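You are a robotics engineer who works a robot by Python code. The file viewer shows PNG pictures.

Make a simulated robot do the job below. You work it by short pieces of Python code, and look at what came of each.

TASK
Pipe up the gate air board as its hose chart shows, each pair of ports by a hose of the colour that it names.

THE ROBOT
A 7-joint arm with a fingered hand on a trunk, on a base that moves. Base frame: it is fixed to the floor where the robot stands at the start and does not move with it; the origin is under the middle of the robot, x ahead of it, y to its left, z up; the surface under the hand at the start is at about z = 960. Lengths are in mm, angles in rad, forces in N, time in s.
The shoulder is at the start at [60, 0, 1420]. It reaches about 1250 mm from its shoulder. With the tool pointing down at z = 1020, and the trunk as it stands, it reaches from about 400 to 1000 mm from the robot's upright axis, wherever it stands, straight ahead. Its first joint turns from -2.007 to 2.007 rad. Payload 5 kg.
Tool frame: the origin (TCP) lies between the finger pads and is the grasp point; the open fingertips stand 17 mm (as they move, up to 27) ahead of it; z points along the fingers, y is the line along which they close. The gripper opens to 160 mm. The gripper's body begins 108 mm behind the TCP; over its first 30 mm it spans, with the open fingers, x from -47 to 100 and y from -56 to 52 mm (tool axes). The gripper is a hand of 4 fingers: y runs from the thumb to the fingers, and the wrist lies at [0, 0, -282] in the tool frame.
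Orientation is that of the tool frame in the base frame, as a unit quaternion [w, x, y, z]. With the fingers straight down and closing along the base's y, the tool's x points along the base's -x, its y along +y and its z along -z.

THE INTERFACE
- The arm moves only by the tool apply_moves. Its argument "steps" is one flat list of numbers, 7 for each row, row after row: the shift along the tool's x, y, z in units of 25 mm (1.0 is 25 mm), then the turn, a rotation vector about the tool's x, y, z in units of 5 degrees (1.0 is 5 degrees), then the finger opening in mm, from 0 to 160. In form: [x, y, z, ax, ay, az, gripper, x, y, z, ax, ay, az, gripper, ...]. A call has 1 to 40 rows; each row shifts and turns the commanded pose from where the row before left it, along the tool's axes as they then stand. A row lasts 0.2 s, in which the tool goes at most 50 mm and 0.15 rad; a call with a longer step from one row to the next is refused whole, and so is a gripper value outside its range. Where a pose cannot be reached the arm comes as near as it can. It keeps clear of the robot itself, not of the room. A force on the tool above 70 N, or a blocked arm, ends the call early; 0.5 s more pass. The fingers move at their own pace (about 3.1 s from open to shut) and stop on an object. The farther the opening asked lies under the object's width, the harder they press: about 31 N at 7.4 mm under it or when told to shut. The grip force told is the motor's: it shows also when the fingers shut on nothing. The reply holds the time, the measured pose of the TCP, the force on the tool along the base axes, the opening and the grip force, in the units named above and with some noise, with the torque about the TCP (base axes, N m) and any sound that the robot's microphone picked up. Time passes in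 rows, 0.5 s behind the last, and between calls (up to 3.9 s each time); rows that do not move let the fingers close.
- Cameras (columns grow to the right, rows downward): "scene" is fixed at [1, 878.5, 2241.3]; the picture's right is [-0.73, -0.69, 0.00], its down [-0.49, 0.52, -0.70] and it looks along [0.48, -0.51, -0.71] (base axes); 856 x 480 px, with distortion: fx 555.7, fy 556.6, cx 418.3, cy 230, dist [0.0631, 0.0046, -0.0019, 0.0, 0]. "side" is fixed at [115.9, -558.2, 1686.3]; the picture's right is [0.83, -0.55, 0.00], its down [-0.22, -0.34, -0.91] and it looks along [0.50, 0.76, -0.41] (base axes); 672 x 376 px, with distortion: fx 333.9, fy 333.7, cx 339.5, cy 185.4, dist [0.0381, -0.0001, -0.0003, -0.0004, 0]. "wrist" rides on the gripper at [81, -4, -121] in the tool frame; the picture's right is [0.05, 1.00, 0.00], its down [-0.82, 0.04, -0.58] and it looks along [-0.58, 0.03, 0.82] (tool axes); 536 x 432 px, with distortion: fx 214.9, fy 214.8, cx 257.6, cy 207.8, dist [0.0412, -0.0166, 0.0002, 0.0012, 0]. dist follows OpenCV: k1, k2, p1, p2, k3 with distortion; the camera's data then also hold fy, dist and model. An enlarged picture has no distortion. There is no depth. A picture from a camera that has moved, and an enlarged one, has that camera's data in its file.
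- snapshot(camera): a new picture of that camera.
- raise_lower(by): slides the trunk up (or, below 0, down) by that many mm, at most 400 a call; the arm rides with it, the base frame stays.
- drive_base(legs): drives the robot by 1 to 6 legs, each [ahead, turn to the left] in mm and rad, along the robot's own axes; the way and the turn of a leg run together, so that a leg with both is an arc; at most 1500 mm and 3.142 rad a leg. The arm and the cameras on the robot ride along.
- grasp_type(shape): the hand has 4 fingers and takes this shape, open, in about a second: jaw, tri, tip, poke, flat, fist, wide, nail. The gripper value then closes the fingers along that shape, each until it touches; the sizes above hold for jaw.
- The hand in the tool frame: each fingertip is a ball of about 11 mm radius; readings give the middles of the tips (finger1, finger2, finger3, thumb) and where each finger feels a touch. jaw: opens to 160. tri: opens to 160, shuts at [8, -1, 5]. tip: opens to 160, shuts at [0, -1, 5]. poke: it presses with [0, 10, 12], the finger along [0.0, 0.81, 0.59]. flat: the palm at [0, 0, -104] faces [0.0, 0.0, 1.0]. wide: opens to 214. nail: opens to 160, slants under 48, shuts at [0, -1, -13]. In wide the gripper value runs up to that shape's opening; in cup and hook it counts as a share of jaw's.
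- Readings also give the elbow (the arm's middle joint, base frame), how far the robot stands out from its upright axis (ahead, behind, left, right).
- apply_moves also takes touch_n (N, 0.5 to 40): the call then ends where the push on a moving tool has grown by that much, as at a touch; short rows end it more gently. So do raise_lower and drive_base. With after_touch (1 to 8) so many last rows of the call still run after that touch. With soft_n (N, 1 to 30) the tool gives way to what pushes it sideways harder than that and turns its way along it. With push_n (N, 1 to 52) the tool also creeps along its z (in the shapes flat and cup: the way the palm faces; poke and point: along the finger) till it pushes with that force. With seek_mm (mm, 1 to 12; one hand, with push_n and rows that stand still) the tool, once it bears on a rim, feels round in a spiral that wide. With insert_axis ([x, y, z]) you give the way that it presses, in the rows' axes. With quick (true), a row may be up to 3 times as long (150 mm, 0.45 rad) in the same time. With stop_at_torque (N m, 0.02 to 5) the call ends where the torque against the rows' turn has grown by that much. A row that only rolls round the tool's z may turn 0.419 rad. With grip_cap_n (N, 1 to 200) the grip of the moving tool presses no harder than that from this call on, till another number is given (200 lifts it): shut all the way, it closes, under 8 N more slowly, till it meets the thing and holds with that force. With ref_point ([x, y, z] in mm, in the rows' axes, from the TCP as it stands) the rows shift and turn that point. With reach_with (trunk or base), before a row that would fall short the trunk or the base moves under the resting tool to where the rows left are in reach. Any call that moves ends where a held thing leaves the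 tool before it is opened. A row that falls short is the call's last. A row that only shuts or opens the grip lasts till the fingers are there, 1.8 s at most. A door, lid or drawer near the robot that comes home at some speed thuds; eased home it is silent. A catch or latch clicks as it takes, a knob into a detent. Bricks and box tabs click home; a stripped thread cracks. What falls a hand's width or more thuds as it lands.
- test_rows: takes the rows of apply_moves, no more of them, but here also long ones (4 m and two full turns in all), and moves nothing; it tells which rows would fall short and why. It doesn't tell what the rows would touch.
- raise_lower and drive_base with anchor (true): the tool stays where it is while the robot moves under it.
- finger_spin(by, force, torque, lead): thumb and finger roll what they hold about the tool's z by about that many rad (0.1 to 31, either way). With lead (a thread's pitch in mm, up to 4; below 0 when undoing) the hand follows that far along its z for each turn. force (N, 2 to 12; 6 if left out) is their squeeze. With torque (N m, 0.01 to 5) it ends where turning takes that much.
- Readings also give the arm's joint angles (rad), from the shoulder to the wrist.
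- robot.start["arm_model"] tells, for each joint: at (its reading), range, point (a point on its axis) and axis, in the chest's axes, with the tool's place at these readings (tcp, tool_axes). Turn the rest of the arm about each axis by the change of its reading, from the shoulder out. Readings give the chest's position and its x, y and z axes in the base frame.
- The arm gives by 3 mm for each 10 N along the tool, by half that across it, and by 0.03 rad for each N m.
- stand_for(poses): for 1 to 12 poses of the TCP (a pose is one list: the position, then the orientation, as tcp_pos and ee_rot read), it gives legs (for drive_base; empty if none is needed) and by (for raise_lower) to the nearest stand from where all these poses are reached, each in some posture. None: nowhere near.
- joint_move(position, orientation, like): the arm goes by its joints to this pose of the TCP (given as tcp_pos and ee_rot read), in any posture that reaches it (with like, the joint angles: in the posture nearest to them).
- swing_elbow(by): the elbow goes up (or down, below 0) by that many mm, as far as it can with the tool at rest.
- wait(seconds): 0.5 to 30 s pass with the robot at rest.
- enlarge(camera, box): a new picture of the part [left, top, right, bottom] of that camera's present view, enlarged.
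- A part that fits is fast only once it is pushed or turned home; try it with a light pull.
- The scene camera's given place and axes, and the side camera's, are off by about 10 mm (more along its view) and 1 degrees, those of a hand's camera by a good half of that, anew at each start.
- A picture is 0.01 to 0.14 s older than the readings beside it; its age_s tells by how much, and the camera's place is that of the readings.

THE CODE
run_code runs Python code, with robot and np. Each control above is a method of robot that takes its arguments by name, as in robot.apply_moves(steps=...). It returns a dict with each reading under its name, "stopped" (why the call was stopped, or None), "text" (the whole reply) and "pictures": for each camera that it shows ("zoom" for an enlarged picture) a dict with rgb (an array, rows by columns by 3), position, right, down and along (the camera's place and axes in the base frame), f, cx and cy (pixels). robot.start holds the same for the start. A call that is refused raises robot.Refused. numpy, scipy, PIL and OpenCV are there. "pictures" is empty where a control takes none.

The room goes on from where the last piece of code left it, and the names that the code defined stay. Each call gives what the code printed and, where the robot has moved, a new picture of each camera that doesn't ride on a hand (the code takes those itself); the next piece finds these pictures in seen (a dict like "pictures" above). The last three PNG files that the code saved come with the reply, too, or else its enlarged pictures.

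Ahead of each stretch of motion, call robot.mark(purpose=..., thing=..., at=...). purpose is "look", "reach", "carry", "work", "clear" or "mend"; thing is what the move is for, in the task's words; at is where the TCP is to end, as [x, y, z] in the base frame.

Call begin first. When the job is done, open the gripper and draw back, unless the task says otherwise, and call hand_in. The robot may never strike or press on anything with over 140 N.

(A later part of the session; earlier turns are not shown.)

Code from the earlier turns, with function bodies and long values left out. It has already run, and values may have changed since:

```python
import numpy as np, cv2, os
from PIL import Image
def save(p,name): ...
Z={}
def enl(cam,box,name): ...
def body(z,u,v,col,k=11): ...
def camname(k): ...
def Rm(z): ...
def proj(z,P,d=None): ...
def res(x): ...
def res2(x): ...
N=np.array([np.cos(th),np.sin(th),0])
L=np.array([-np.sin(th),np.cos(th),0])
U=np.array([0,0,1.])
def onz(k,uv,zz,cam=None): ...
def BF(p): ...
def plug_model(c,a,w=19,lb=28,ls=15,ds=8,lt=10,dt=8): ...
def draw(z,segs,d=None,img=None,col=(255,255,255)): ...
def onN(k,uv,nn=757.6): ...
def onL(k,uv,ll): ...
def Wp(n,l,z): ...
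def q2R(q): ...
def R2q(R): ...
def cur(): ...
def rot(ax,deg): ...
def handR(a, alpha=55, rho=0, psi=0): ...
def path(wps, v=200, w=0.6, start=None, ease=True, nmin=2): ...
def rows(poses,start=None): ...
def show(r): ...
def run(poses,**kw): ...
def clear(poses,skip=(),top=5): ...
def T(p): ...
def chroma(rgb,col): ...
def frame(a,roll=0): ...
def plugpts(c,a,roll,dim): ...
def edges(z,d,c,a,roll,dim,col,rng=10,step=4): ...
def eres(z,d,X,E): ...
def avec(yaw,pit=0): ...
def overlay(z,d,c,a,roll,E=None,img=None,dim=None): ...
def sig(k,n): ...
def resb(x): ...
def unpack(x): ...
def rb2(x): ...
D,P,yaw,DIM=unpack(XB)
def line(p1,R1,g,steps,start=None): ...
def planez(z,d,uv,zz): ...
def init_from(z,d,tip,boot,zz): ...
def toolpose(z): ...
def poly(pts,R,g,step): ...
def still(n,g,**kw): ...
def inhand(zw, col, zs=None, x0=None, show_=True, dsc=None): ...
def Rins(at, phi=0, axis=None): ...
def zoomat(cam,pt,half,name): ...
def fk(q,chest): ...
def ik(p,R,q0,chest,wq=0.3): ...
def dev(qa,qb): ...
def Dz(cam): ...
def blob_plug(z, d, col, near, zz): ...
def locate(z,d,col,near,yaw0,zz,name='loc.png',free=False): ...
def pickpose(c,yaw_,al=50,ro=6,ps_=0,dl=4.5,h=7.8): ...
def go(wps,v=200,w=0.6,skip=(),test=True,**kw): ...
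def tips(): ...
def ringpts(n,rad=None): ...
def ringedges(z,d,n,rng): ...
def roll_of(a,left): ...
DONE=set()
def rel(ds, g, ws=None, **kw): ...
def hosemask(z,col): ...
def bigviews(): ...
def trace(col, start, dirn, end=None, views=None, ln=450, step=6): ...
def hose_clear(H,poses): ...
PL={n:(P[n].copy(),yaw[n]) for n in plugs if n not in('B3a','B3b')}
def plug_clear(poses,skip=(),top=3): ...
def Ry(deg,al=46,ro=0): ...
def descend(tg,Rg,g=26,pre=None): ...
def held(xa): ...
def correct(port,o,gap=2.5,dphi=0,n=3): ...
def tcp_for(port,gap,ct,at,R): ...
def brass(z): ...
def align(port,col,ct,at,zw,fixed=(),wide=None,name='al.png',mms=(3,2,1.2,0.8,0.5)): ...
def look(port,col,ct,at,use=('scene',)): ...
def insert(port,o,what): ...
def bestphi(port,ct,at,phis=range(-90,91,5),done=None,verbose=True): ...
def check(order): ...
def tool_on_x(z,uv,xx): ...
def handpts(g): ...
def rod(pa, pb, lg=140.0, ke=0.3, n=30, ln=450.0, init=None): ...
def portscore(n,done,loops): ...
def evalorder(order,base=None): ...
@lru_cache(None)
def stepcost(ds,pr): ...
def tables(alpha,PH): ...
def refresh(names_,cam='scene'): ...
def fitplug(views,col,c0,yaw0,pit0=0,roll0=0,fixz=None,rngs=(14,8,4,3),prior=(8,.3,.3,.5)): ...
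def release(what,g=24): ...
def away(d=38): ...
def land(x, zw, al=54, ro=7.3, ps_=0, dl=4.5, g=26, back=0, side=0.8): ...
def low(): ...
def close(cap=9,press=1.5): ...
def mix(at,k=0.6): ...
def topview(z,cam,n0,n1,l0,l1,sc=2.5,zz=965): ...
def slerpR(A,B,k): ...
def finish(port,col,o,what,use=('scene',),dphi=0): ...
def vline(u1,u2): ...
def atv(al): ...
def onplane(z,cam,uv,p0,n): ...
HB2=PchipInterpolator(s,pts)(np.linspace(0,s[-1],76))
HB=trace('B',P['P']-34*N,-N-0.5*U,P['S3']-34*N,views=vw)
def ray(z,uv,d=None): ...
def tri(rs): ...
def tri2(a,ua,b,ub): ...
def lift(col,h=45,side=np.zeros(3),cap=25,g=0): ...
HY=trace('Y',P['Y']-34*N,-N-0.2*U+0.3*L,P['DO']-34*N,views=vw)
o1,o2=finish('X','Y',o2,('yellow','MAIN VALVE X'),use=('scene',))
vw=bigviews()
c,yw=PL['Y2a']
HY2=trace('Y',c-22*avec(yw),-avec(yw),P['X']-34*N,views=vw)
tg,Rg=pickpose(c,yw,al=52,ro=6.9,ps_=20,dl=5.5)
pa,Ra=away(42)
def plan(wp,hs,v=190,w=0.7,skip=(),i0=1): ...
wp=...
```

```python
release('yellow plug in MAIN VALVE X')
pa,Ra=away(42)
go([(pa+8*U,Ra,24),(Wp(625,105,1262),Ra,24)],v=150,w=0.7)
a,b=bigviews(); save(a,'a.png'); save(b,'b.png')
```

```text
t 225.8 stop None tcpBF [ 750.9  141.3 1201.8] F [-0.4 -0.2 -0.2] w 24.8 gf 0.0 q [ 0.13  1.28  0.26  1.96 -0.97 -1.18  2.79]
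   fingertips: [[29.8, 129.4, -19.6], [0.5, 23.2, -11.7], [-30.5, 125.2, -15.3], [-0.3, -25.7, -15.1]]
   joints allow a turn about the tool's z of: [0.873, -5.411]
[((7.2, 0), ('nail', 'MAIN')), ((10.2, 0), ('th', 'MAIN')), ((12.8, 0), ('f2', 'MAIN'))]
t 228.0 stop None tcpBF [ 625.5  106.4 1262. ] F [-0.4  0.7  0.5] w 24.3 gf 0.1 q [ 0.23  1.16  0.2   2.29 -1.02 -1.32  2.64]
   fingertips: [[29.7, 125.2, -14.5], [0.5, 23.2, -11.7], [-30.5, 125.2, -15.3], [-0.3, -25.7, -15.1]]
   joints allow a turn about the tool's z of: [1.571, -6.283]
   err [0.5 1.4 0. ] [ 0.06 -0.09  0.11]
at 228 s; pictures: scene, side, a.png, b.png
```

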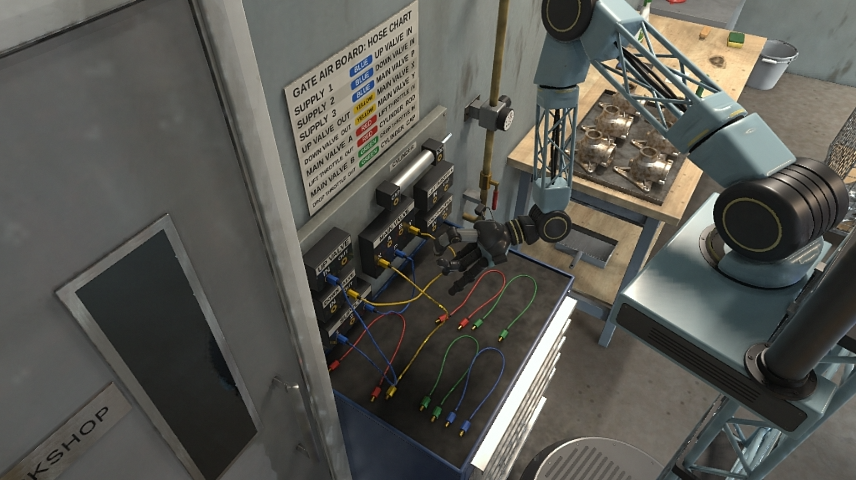

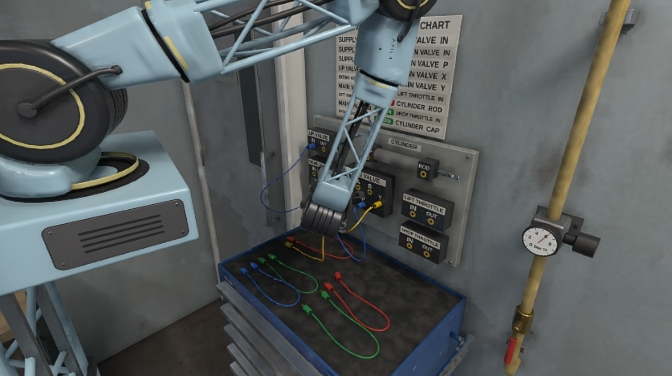

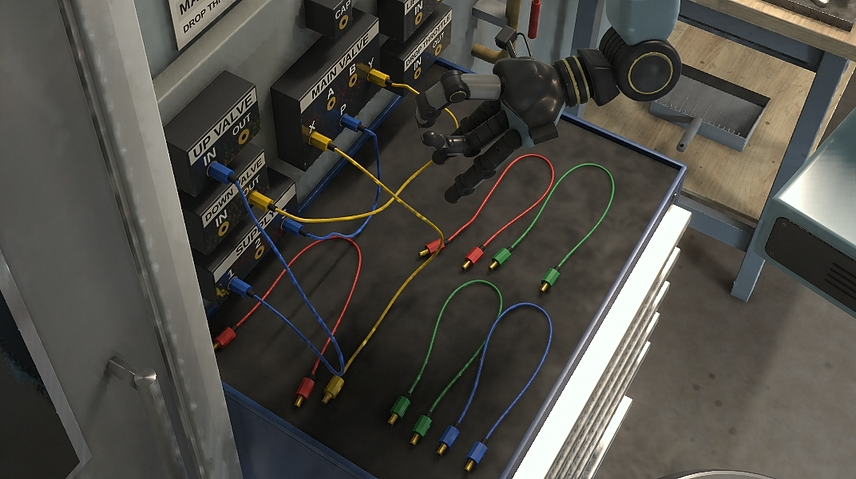

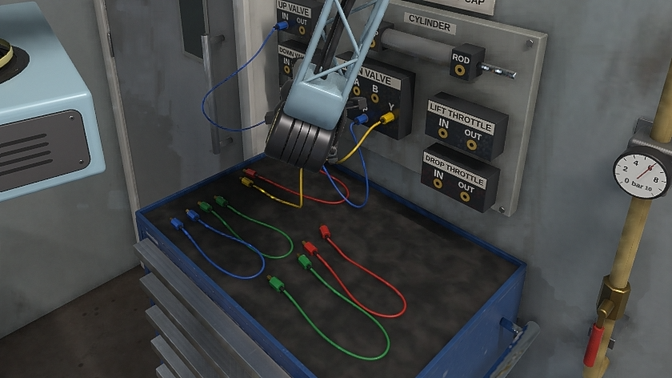

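```python
p_,R_=cur(); tips()
zs=zoomat('scene',p_-70*U,55,'zs'); z=robot.snapshot(camera='wrist')['pictures']['wrist']; save(z,'w.png')
zd=zoomat('side',p_-100*U,45,'zd')
```

```text
tips [[629.9, 44.1, 1148.5], [616.5, 92.0, 1242.3], [585.6, 84.1, 1140.5], [616.5, 102.8, 1290.2]]
at 228 s; pictures: zs.png, w.png, zd.png
```

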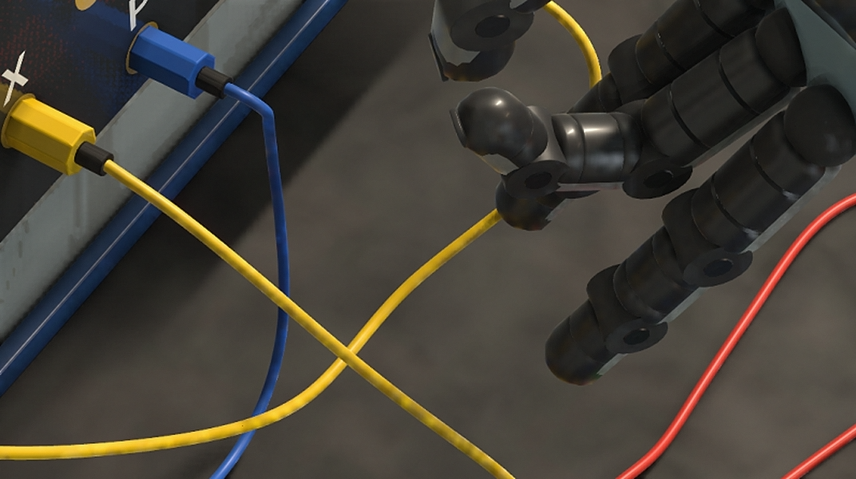

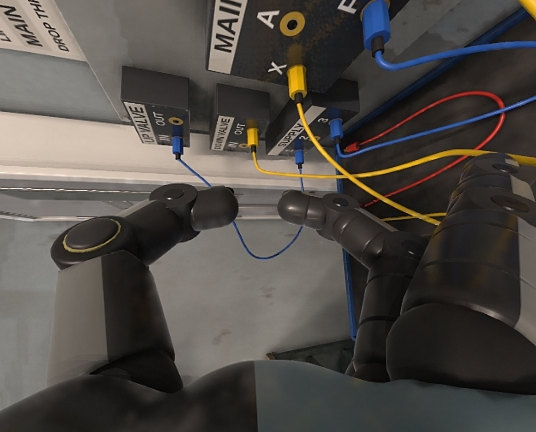

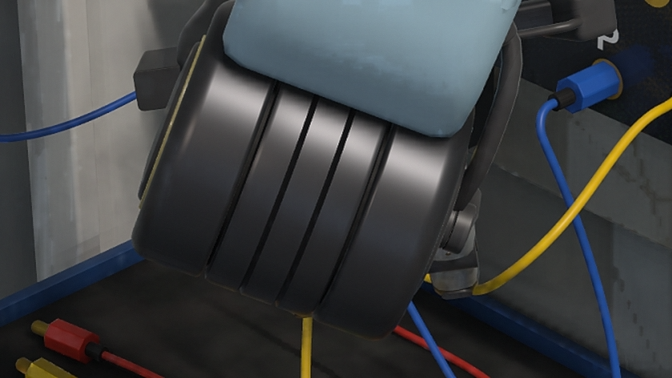

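```python
robot.mark(purpose='reach',thing='other plug of the yellow hose',at=tg.round().tolist())
wp=[(Wp(570,135,1262),slerpR(R_,Rg,0.2),24),(Wp(535,200,1215),slerpR(R_,Rg,0.6),24),(Wp(520,285,1085),Rg,25),(Wp(585,310,1012),Rg,25),(tg+24*U,Rg,25)]
ps=plan(wp,dict(Y2=HY2,B2=HB2),skip=('X',))
go(wp,v=190,w=0.7)
zw=enl('wrist',[170,125,360,275],'zw'); x=locate(zw,D['wrist'],'Y',c,yw,970.5)
a,b=bigviews(); save(a,'a.png')
```

```text
rows 20
Y2 [((12, 9, 55), 'f3'), ((20, 8, 62), 'f1')]
B2 [((52, 15, 69), 'f1'), ((67, 18, 52), 'cam')]
[((11.8, 18), ('nail', 'Y2a')), ((18.1, 18), ('th', 'Y2a')), ((22.3, 18), ('nail', 'R1b'))]
[((23.2, 18), ('f3', 'tray')), ((24.5, 18), ('nail', 'tray')), ((25.0, 18), ('th', 'tray'))]
every row is in reach
[((23.2, 19), ('f3', 'tray')), ((24.5, 19), ('nail', 'tray')), ((25.0, 19), ('th', 'tray'))]
t 232.4 stop None tcpBF [622.5 319.7 992.1] F [-0.1  0.2 -0.2] w 25.0 gf 0.1 q [-0.46  1.46 -0.01  1.79 -0.87 -0.99  1.33]
   fingertips: [[29.7, 125.2, -14.5], [0.5, 23.2, -11.7], [-30.5, 125.2, -15.3], [-0.3, -25.7, -15.1]]
   joints allow a turn about the tool's z of: [3.491, -2.793]
   err [-1.3  0.3 -0.4] [ 0.43  0.18 -0.18]
plug [619.5 317.7 970.6] yaw 93.4 pitch 0.1 roll 7.0 inl 61 78
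at 232 s; pictures: scene, side, zw.png, loc.png, a.png
```

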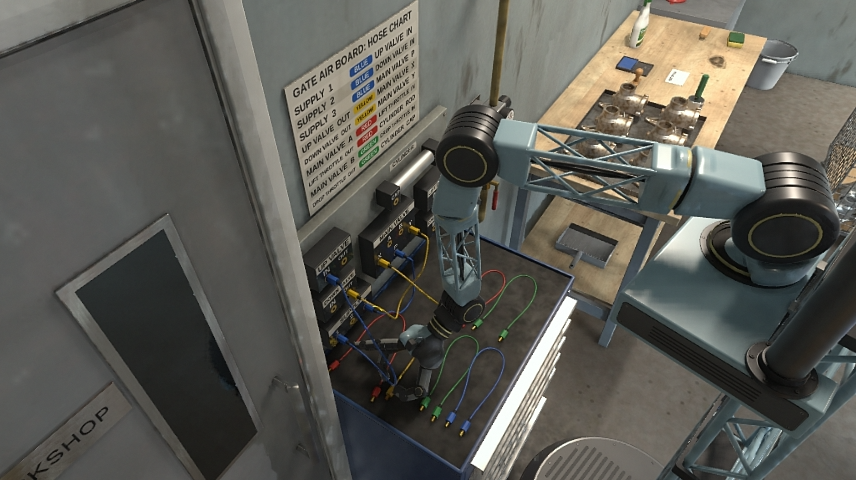

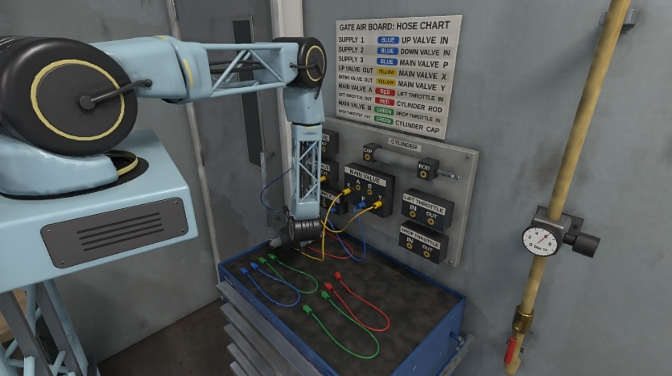

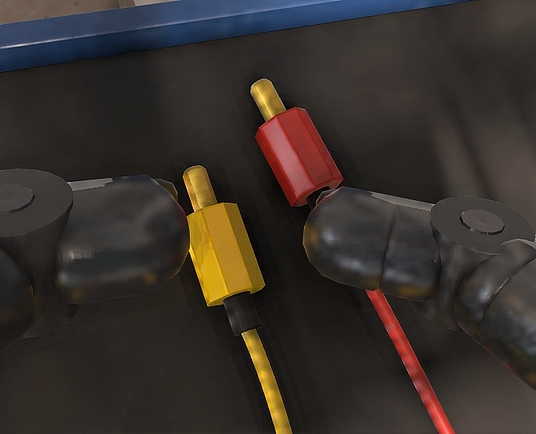

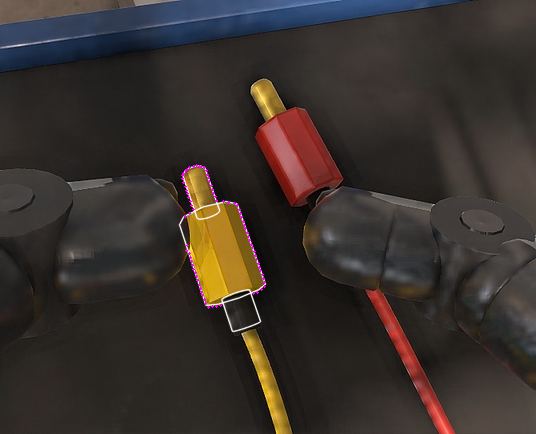

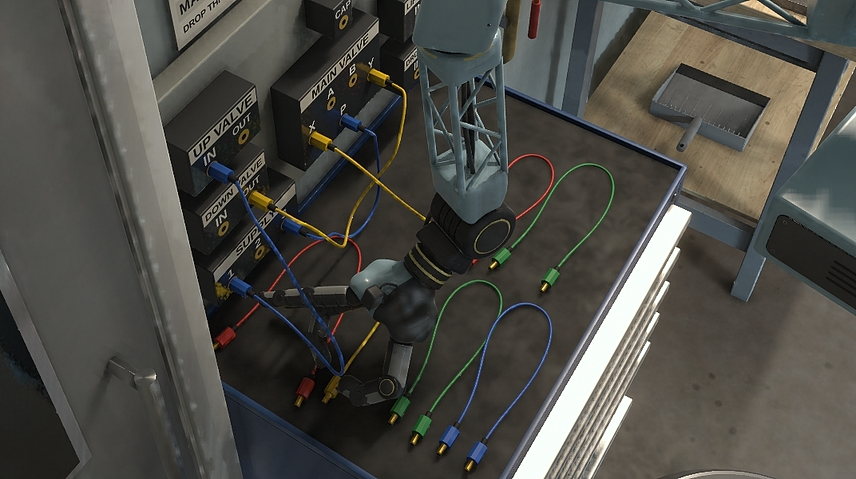

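```python
land(x,zw,al=52,ro=6.9,ps_=20,dl=5.5,side=2.8,g=25)
print(low())
if low()<978: close(); del PL['Y2a']
zw=enl('wrist',[170,125,360,275],'zw')
```

```text
shift [0.1 0.8 0. ] h 23.9 turn 0.0
t 234.7 stop stopped in row 8: the force on the tool changed by as much as was asked; the commanded pose now lies on the row's line, as far along as the tool got tcpBF [623.4 319.9 967.7] F [-0.9 -0.3  2.1] w 24.7 gf 0.1 q [-0.46  1.51 -0.    1.74 -0.86 -0.99  1.31]
   fingertips: [[29.7, 125.2, -14.5], [0.5, 23.2, -11.7], [-30.5, 125.2, -15.3], [-0.3, -25.7, -15.1]]
   touch: [-, -, [-38.0, 124.4, -10.0], [-7.2, -26.7, -1.8]]
   joints allow a turn about the tool's z of: [3.142, -2.443]
   stopped in row 8: the force on the tool changed by as much as was asked; the commanded pose now lies on the row's line, as far along as the tool got
tips [[740.2, 291.5, 1015.8], [641.9, 305.0, 978.2], [735.0, 253.7, 969.2], [594.4, 316.2, 973.4]]
975.7994703138826
t 236.4 stop None tcpBF [623.6 318.6 967.1] F [ 1.2 -1.9  4.1] w 9.1 gf 9.0 q [-0.46  1.5  -0.    1.74 -0.85 -0.98  1.31]
   mean force: [0.03, -0.85, 3.73]
   fingertips: [[29.7, 112.0, -4.9], [0.5, 13.1, -11.4], [-30.0, 122.8, -13.5], [-0.4, -19.0, -14.1]]
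   touch: [-, [-2.3, 6.7, -8.0], [-37.2, 122.1, -7.4], [-2.3, -10.2, -5.7]]
   joints allow a turn about the tool's z of: [3.142, -2.443]
tips [[730.8, 300.9, 1007.9], [632.6, 306.8, 976.2], [733.4, 254.5, 968.0], [601.3, 313.6, 972.9]]
at 236 s; pictures: scene, side, zw.png
```

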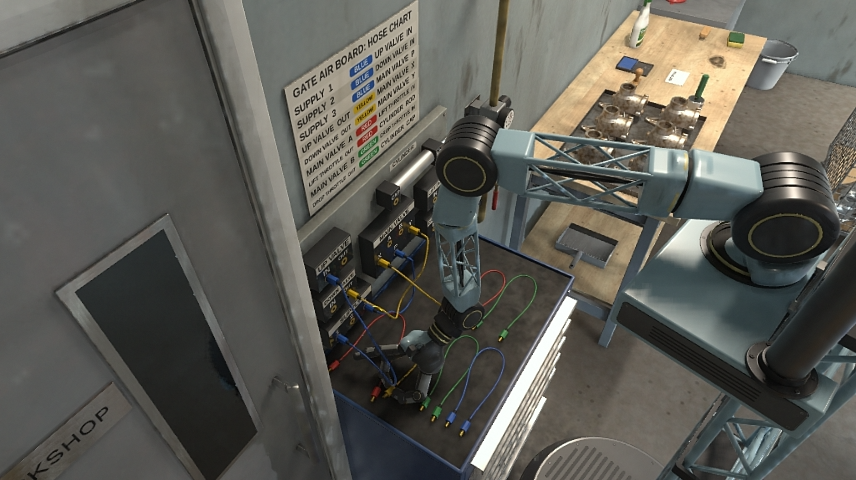

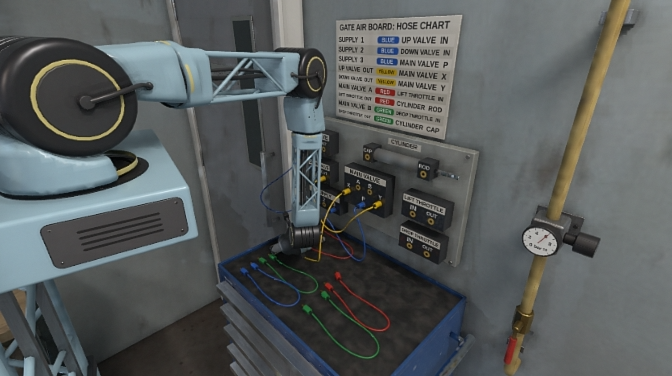

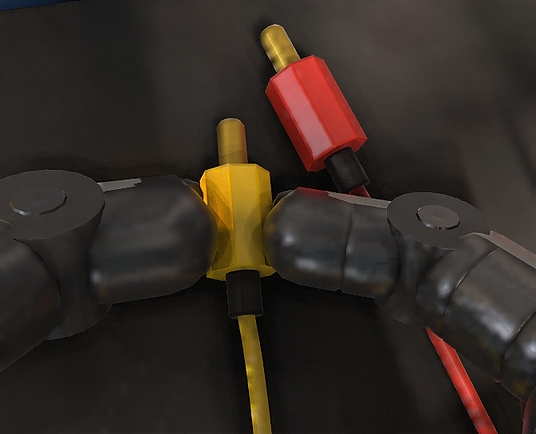

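```python
robot.mark(purpose='carry',thing='yellow hose plug to UP VALVE OUT',at=(P['UO']-30*N).round().tolist())
ct,at=lift('Y',55,-60*N-20*L)
am=mix(at,0.4); bestphi('UO',ct,am,phis=list(range(-28,-10,2))+list(range(40,64,3)))
```

```text
t 238.0 stop None tcpBF [ 564.5  297.3 1021.4] F [-0.5 -0.3 -0.1] w 5.9 gf 11.2 q [-0.45  1.41 -0.01  1.97 -0.82 -1.07  1.21]
   fingertips: [[29.6, 93.0, 5.7], [0.1, 13.9, -11.6], [-29.8, 95.1, 5.3], [0.6, -17.6, -14.5]]
   touch: [-, [-3.0, 5.8, -3.5], -, [-2.1, -9.6, -2.8]]
   joints allow a turn about the tool's z of: [3.491, -2.967]
in hand c [ 0.2 -0.5 -3.3] alpha 48.3 side -4.6 sd [0.1 0.1 0.1] [0.1 0.3] off [0. 0. 0.] n 104 0
UO -26:-2f1/MAIN -24:2f1/MAIN -22:6 -20:8 -18:6 -16:5 -14:3th/UI -12:1th/UI 40:0th/UI 43:3th/UI 46:6 49:9 52:12 55:10 58:6 61:3cam/frame
at 238 s; pictures: scene, side, ih.png
```

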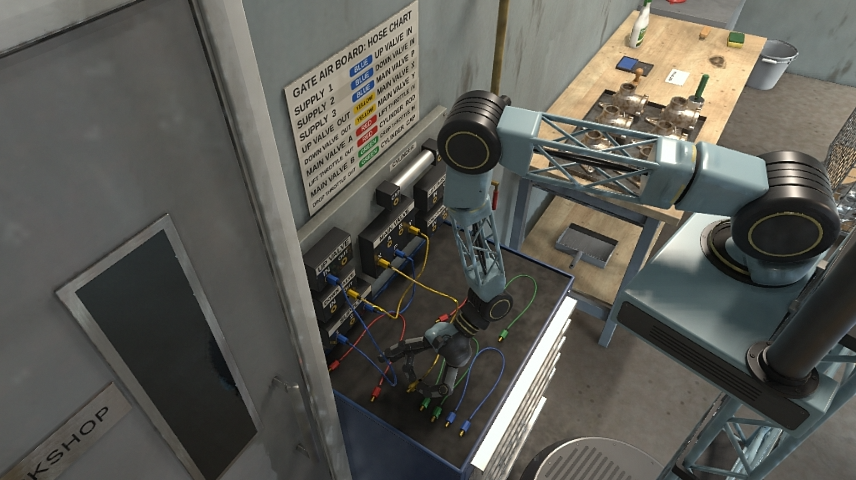

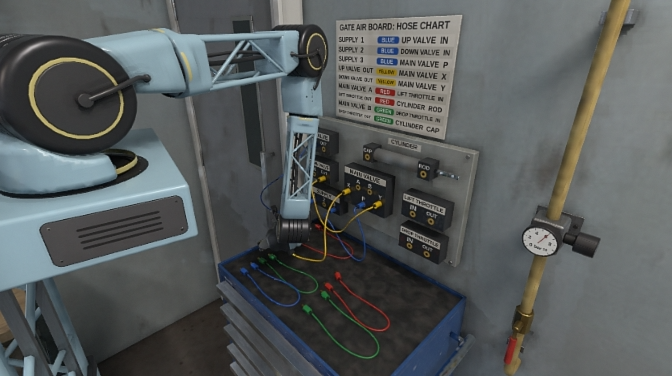

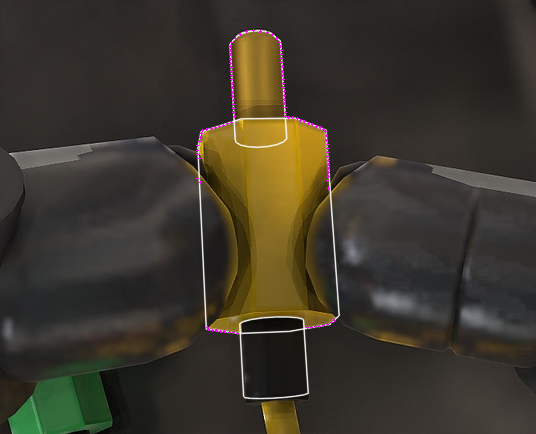

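```python
phi=-20; Ri=Rins(am,phi); pre=tcp_for('UO',9,ct,am,Ri)+np.array(-1.5*L); p_,R_=cur()
wp=[(Wp(530,270,1130),slerpR(R_,Ri,0.25),0),(Wp(590,255,1310),slerpR(R_,Ri,0.85),0),(pre-40*N+5*U,Ri,0),(pre,Ri,0)]
ps=plan(wp,dict(Y1=HY,B2=HB2),v=180,w=0.65)
go(wp,v=180,w=0.65)
o1,o2=look('UO','Y',ct,am,use=('scene',))
a,b=bigviews(); save(a,'a.png')
```

```text
rows 16
Y1 [((34, 1, 54), 'f1'), ((41, 1, 47), 'f3')]
B2 [((17, 14, 0), 'th'), ((46, 14, 0), 'nail')]
[((15.8, 14), ('th', 'UI')), ((42.4, 14), ('nail', 'UI')), ((57.9, 14), ('f2', 'UI'))]
[((8.3, 14), ('f1', 'MAIN')), ((24.2, 14), ('nail', 'UP')), ((27.3, 14), ('th', 'UP'))]
every row is in reach
[((8.3, 15), ('f1', 'MAIN')), ((24.2, 15), ('nail', 'UP')), ((27.3, 15), ('th', 'UP'))]
t 241.8 stop None tcpBF [ 726.6  265.9 1322. ] F [ 0.  -0.3  0.3] w 5.4 gf 11.4 q [-0.31  0.78  0.38  2.17  0.42 -0.68  1.59]
   fingertips: [[31.0, 93.7, 4.6], [0.1, 13.9, -11.6], [-29.8, 93.7, 5.4], [0.0, -18.1, -12.9]]
   touch: [-, [-3.2, 5.5, -1.7], -, [-2.8, -10.3, -1.9]]
   joints allow a turn about the tool's z of: [2.793, -6.109]
   err [-1.2  1.5 -0.3] [-0.26  0.07 -0.16]
tip-port [-10.78   0.96  -1.44] yaw 0.4 pitch 0.1 board off [ 2.7 -2.2 -1.1] [(77, {'UO': 48}), (0, {'UO': 48})]
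tip-port [-10.67   1.11  -1.9 ] yaw 0.5 pitch -0.1 board off [ 2.6 -2.2 -0.9] [(77, {'UO': 48}), (0, {'UO': 48}), (6, {})]
at 242 s; pictures: scene, side, al.png, a.png
```

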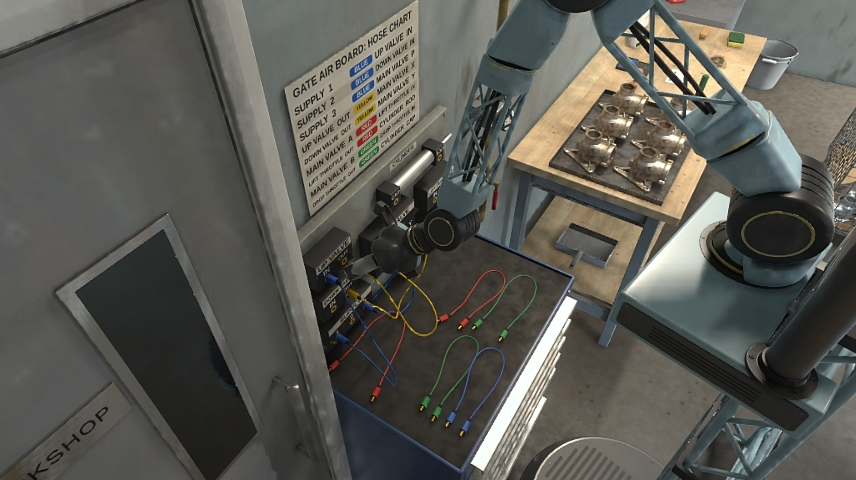

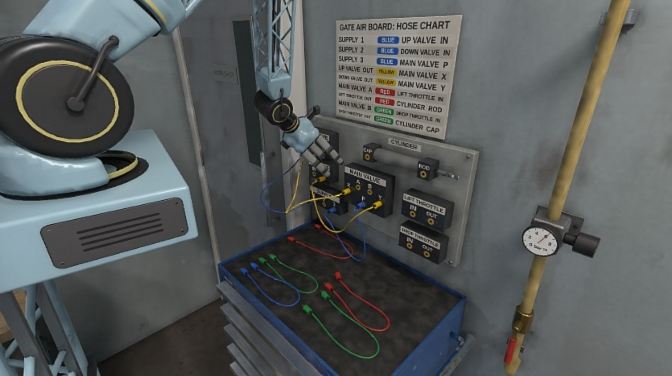

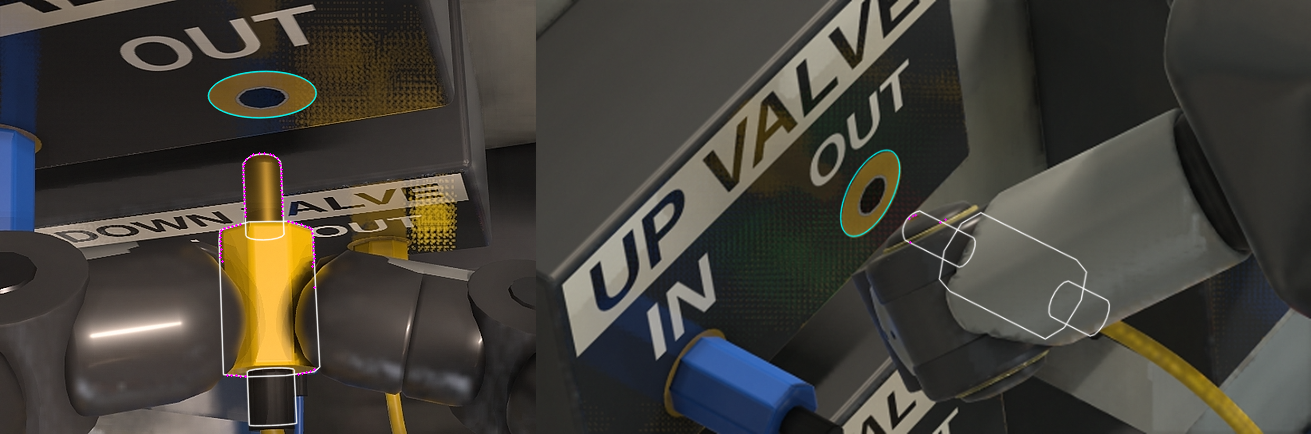

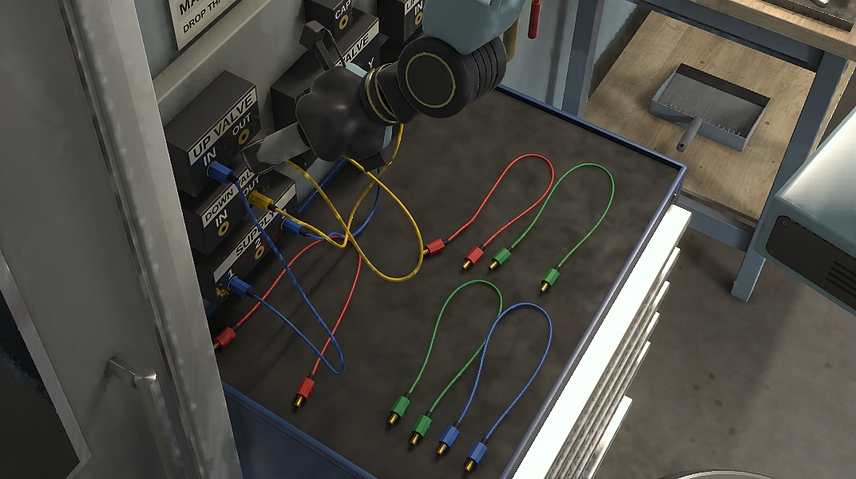

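```python
ct,at=held(o1[2]); print(ct,at)
o1,o2=look('UO','Y',ct,at,use=('side',)); print(held(o2[2]))
save(Z['wide'],'wide.png')
```

```text
[ 0.35819941 -0.33779701 -2.76936159] [ 0.70139911 -0.06522824  0.71003536]
tip-port [-10.76   0.98  -1.49] yaw 0.4 pitch 0.2 board off [ 2.6 -2.2 -1. ] [(79, {'UO': 48}), (0, {'UO': 48})]
tip-port [-10.78   0.97  -1.46] yaw 0.5 pitch 0.1 board off [ 2.7 -2.1 -1.1] [(81, {'UO': 48}), (0, {'UO': 48}), (4, {})]
(array([ 0.34623678, -0.30584863, -2.73616844]), array([ 0.70091297, -0.06686012,  0.71036367]))
at 242 s; pictures: al.png, wide.png
```

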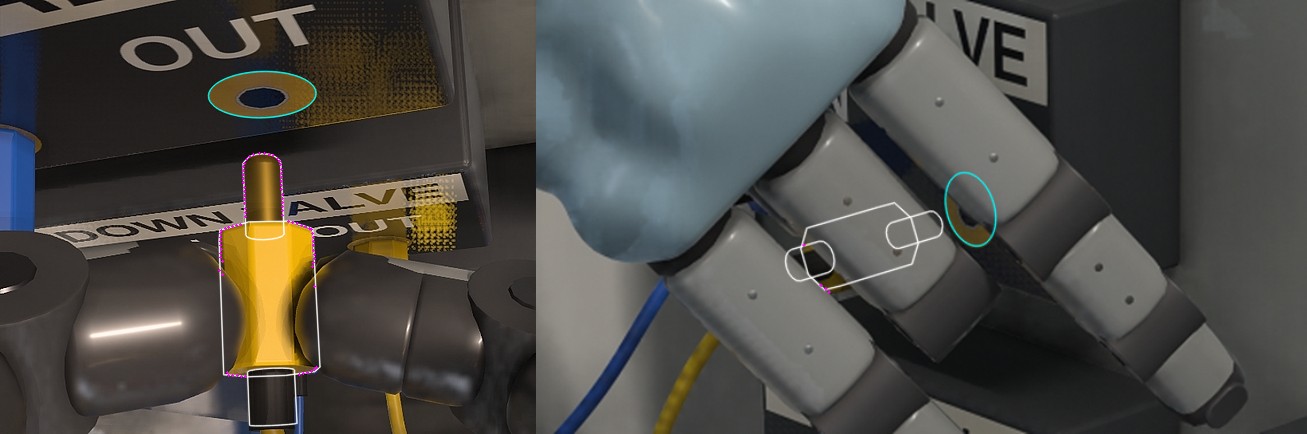

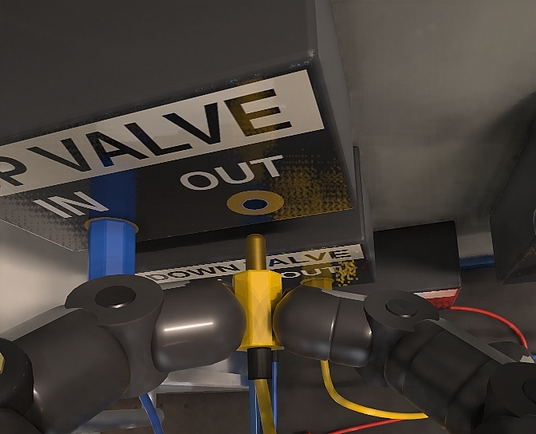

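```python
ct,at=correct('UO',o2,gap=3)
o1,o2=look('UO','Y',ct,at,use=('scene','side')); print(held(o1[2]))
```

```text
held [ 0.3 -0.3 -2.7] alpha 45.4 move [ 7.8 -1.   1.5] turn 0.0
t 243.1 stop None tcpBF [ 733.2  265.4 1323. ] F [ 0.3 -0.3 -0.5] w 5.5 gf 11.0 q [-0.31  0.79  0.38  2.15  0.42 -0.67  1.58]
   fingertips: [[30.2, 94.2, 3.9], [0.1, 13.9, -11.6], [-29.7, 94.2, 5.1], [0.0, -18.1, -12.9]]
   touch: [-, [-4.0, 6.2, -2.8], -, [-2.1, -10.1, -2.5]]
   joints allow a turn about the tool's z of: [2.793, -6.109]
tip-port [-2.66 -0.66 -2.65] yaw 0.6 pitch -0.8 board off [ 3.1 -1.4 -1.2] [(74, {'UO': 43}), (0, {'UO': 43})]
ray shift 1.4 score 12
tip-port [-2.39 -0.48 -3.14] yaw 0.6 pitch -0.3 board off [ 2.8 -1.6 -0.6] [(74, {'UO': 43}), (0, {'UO': 43}), (4, {}), (7, {})]
(array([ 0.13791291, -0.40034165, -2.30810599]), array([ 0.68885616, -0.06220264,  0.72199068]))
at 243 s; pictures: scene, side
```

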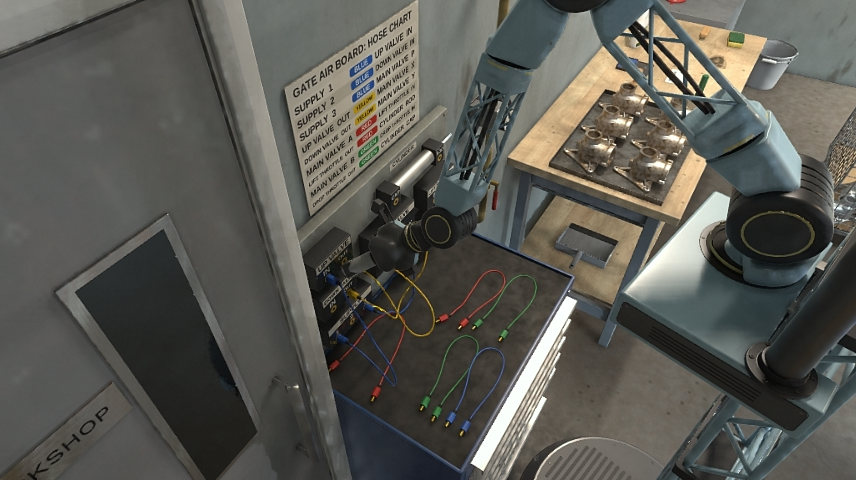

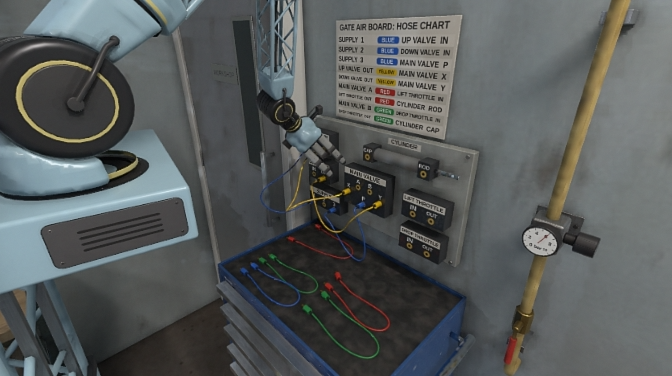

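```python
im=Image.open('al.png'); print(im.size)
im.crop((0,0,536,434)).save('a1.png'); im.crop((536,0,im.size[0],434)).save('a2.png')
save(Z['zside'],'a3.png')
```

```text
(2082, 434)
at 243 s; pictures: a1.png, a2.png, a3.png
```

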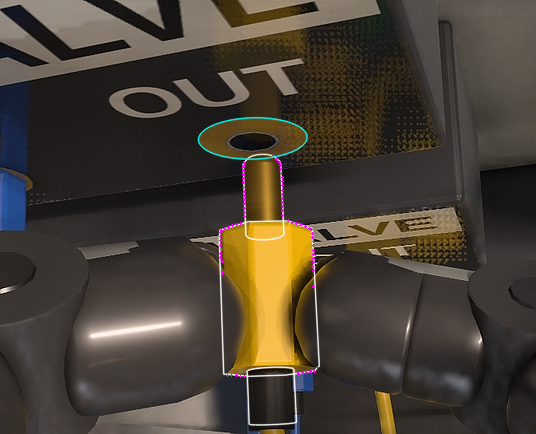

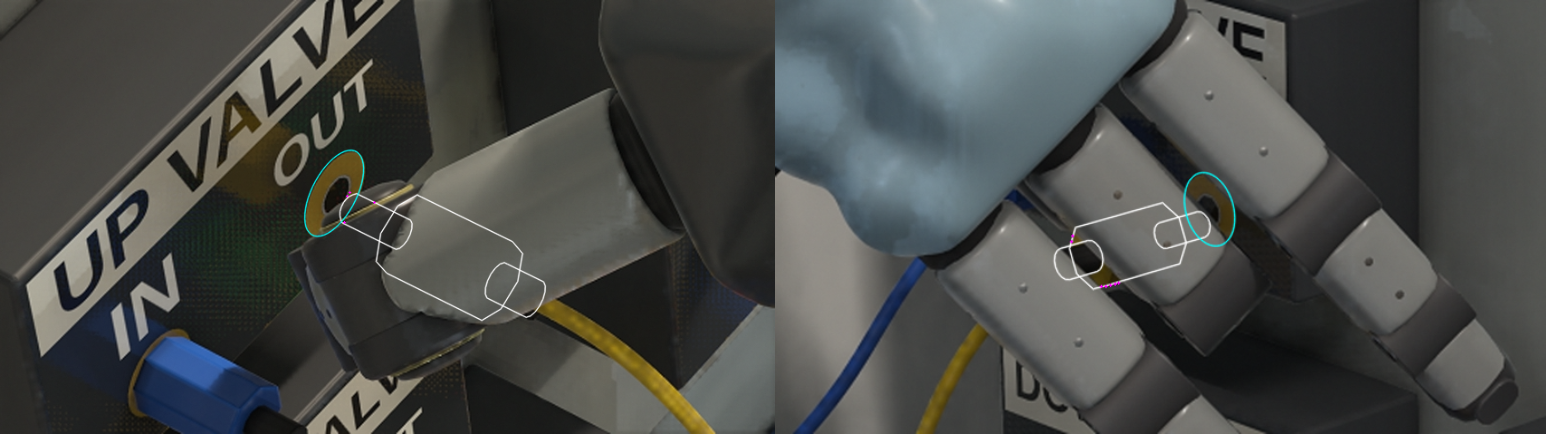

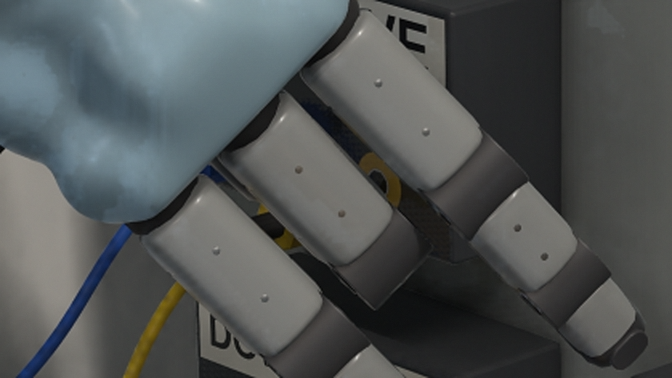

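```python
off=np.array([-2.4,-0.5,-2.8]); p0_,_=cur()
robot.mark(purpose='work',thing='push the yellow plug into UP VALVE OUT',at=(p0_+16*N+2.8*U).round().tolist())
insert('UO',(off,o2[1],o2[2]),('yellow','UP VALVE OUT'))
```

```text
t 245.3 stop stopped in row 7: the force on the tool changed by as much as was asked; the commanded pose now lies on the row's line, as far along as the tool got tcpBF [ 742.3  265.7 1328.6] F [-0.7  0.5  0.4] w 5.4 gf 23.6 q [-0.31  0.78  0.37  2.14  0.43 -0.65  1.57]
   fingertips: [[30.2, 94.2, 3.9], [0.1, 13.9, -11.6], [-30.4, 94.9, 4.2], [0.0, -18.1, -12.9]]
   touch: [-, [-3.3, 5.1, -1.9], -, [-3.5, -9.4, -2.1]]
   joints allow a turn about the tool's z of: [2.793, -6.283]
   stopped in row 7: the force on the tool changed by as much as was asked; the commanded pose now lies on the row's line, as far along as the tool got
depth 6.6
t 247.0 stop None tcpBF [ 751.8  264.7 1327.3] F [-8.7  0.2 -1.7] w 5.7 gf 24.8 q [-0.3   0.79  0.37  2.11  0.42 -0.63  1.56]
   fingertips: [[29.6, 94.7, 4.4], [0.1, 13.9, -11.6], [-30.1, 93.2, 5.0], [-0.2, -17.9, -14.4]]
   touch: [-, [-3.7, 5.1, -2.4], -, [-3.0, -10.5, -3.0]]
   joints allow a turn about the tool's z of: [2.793, -6.109]
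   heard: snap
depth 16.1
SNAP UO
at 247 s; pictures: scene, side, zw.png
```

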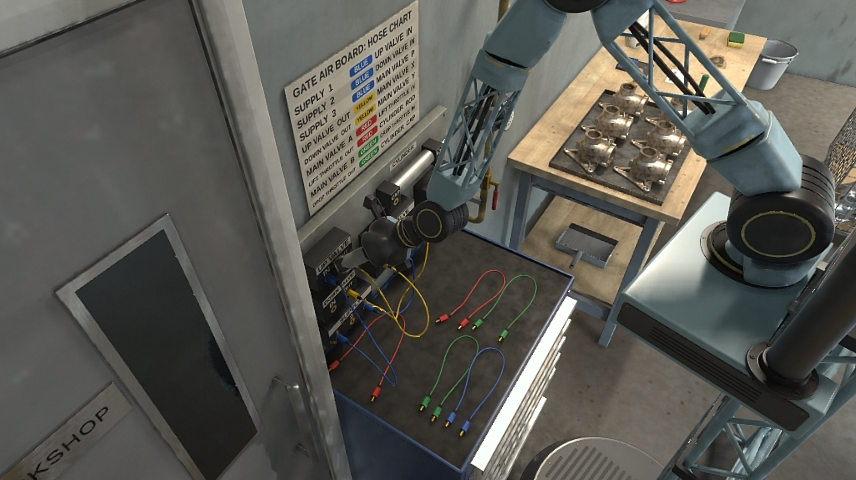

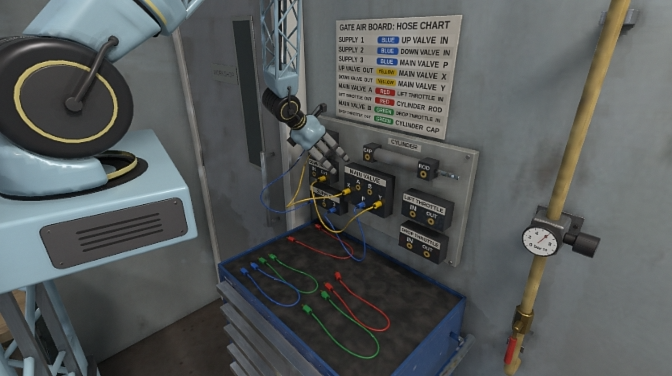

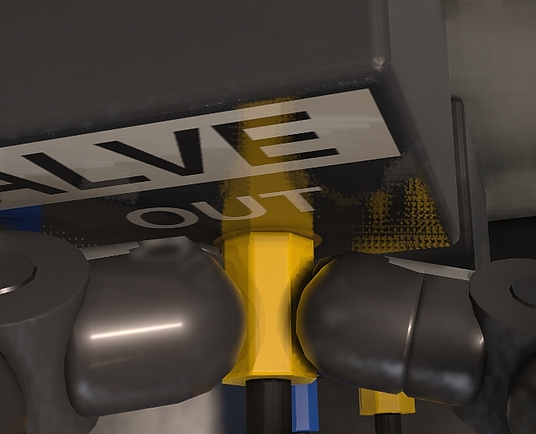

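```python
refresh(['R1b'])
vw=bigviews(); save(vw[0],'a.png'); save(vw[1],'b.png')
HY2=trace('Y',P['X']-34*N,-N-0.3*U,P['UO']-34*N,views=vw); print(np.array([BF(h) for h in HY2[::6]]).round().tolist())
c,yw=PL['R1b']
for ps_ in (17,23,28,33):
    tg,Rg=pickpose(c,yw,al=52,ro=6.9,ps_=ps_,dl=5.5); ps=[(tg,Rg,26)]
    print(ps_,plug_clear(ps,skip=('R1b',),top=2),hose_clear(HY,ps)[:1],hose_clear(HY2,ps)[:2],hose_clear(HB2,ps)[:1],BF(tg+Rg@np.array([-30,125,-15])))
```

```text
R1b plug [647.6 339.2 971. ] yaw 100.5 pitch -0.3 roll 0.9 inl 108 109
[[724.0, 145.0, 1208.0], [688.0, 151.0, 1206.0], [654.0, 162.0, 1207.0], [624.0, 180.0, 1211.0], [593.0, 199.0, 1209.0], [568.0, 220.0, 1195.0], [573.0, 247.0, 1175.0], [603.0, 265.0, 1173.0], [624.0, 270.0, 1200.0], [643.0, 266.0, 1231.0], [661.0, 265.0, 1262.0], [680.0, 264.0, 1292.0], [706.0, 262.0, 1317.0]]
17 [((5.2, 0), ('f3', 'R1a')), ((23.4, 0), ('th', 'G1a'))] [((1, 0, 47), 'wr')] [((22, 0, 14), 'wr'), ((56, 0, 43), 'cam')] [((38, 0, 60), 'cam')] [774.2 298.8 969.2]
23 [((18.8, 0), ('f3', 'R1a')), ((24.3, 0), ('th', 'G1a'))] [((14, 0, 46), 'palm')] [((27, 0, 20), 'wr'), ((57, 0, 43), 'cam')] [((36, 0, 59), 'cam')] [769.9 285.9 969.2]
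28 [((26.6, 0), ('th', 'G1a')), ((30.2, 0), ('f3', 'R1a'))] [((16, 0, 47), 'palm')] [((29, 0, 25), 'wr'), ((58, 0, 43), 'cam')] [((34, 0, 58), 'cam')] [765.2 275.5 969.2]
33 [((28.6, 0), ('th', 'G1a')), ((37.5, 0), ('f1', 'R1a'))] [((21, 0, 51), 'palm')] [((27, 0, 28), 'wr'), ((59, 0, 43), 'cam')] [((32, 0, 58), 'cam')] [759.7 265.6 969.2]
at 247 s; pictures: a.png, b.png, tr.png
```

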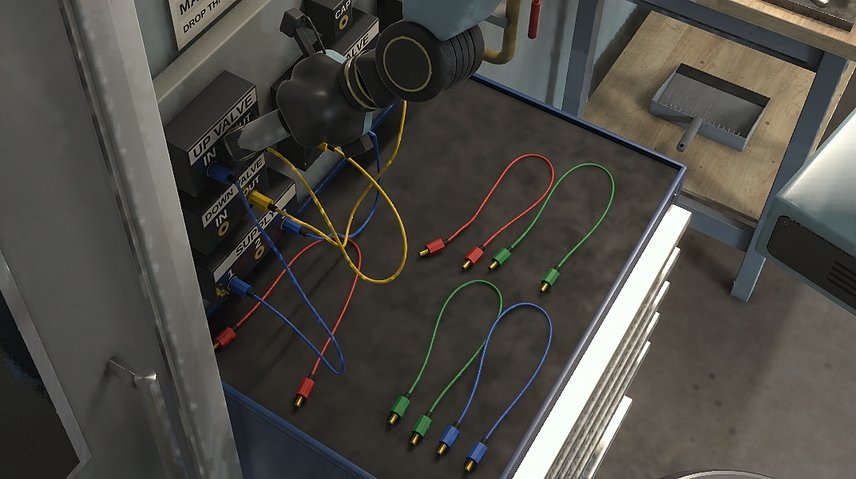

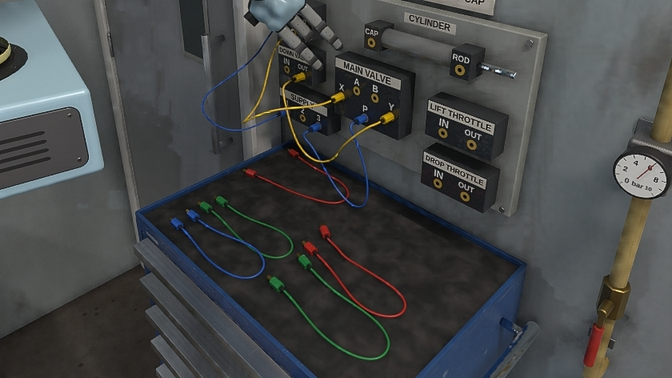

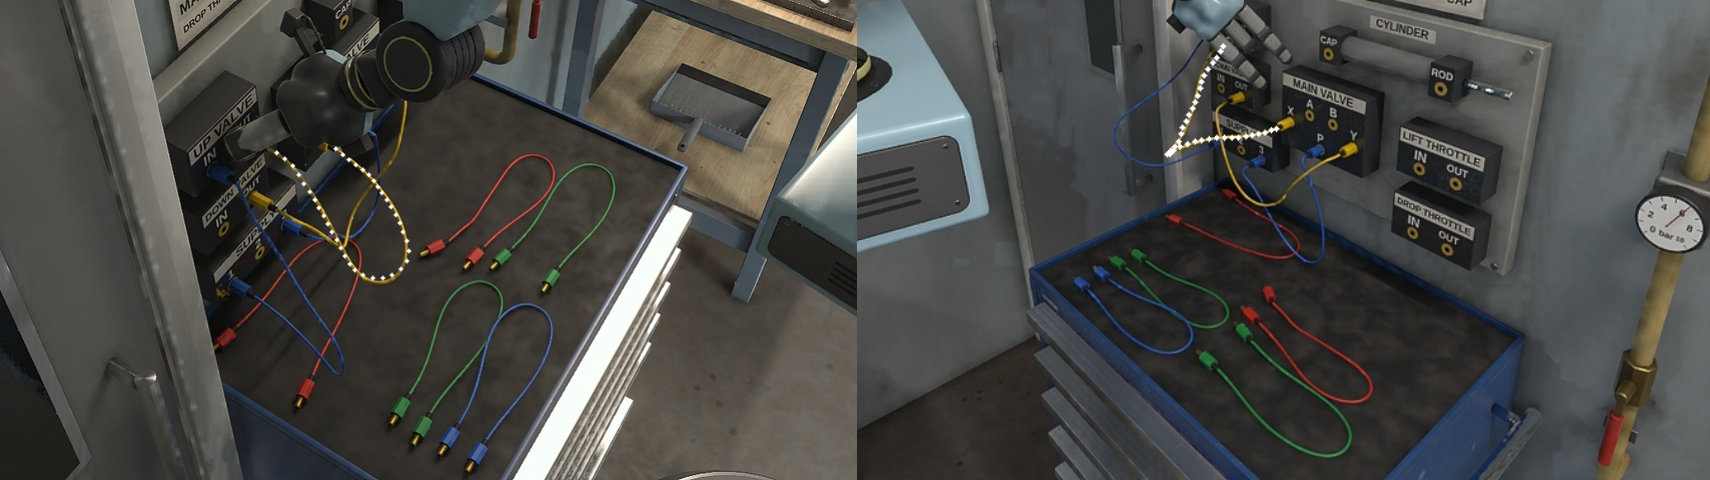

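```python
HY=trace('Y',P['DO']-34*N,-N-0.4*U,P['Y']-34*N,views=vw); os.remove('tr.png')
HB=trace('B',P['P']-34*N,-N-0.5*U,P['S3']-34*N,views=vw); os.remove('tr.png')
print(np.array([BF(h) for h in HY[::8]]).round().tolist()); print(np.array([BF(h) for h in HB[::8]]).round().tolist())
tg,Rg=pickpose(c,yw,al=52,ro=6.9,ps_=25,dl=5.5); pa,Ra=away(42)
wp=[(pa,Ra,24),(Wp(590,250,1365),slerpR(Ra,Rg,0.2),24),(Wp(465,275,1260),slerpR(Ra,Rg,0.55),24),(Wp(455,300,1110),slerpR(Ra,Rg,0.8),26),(Wp(540,325,1012),Rg,26),(tg+24*U,Rg,26)]
ps=plan(wp,dict(Y2=HY2[:-8],Y1=HY,B2=HB2,B3=HB),skip=('UO',))
```

```text
[[724.0, 268.0, 1217.0], [688.0, 252.0, 1194.0], [677.0, 233.0, 1152.0], [677.0, 210.0, 1110.0], [690.0, 179.0, 1076.0], [711.0, 140.0, 1067.0], [701.0, 108.0, 1100.0], [687.0, 78.0, 1134.0], [687.0, 46.0, 1170.0], [709.0, 18.0, 1200.0]]
[[724.0, 77.0, 1180.0], [718.0, 60.0, 1138.0], [726.0, 45.0, 1093.0], [729.0, 39.0, 1046.0], [727.0, 46.0, 999.0], [729.0, 80.0, 973.0], [719.0, 118.0, 996.0], [706.0, 140.0, 1038.0], [698.0, 168.0, 1073.0], [717.0, 206.0, 1095.0]]
rows 22
Y2 [((-3, 11, 31), 'f1'), ((12, 20, 21), 'wr')]
Y1 [((13, 20, 20), 'palm'), ((35, 20, 24), 'wr')]
B2 [((40, 16, 65), 'f1'), ((46, 0, 0), 'th')]
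B3 [((38, 20, 64), 'palm'), ((60, 20, 71), 'f2')]
[((11.8, 20), ('nail', 'R1b')), ((18.0, 19), ('f2', 'R1b')), ((18.0, 20), ('th', 'R1b'))]
[((23.2, 20), ('f3', 'tray')), ((24.5, 20), ('nail', 'tray')), ((24.9, 20), ('th', 'tray'))]
would fall short: row 7, 8, 9 (row 7: joint 4 at its end (1 is at the shoulder); short by 19.0 mm and 0.052 rad; another posture of the arm reaches the last pose; with reach_with the robot looks for a place from which the rows are in reach)
at 247 s; pictures: scene, side
```

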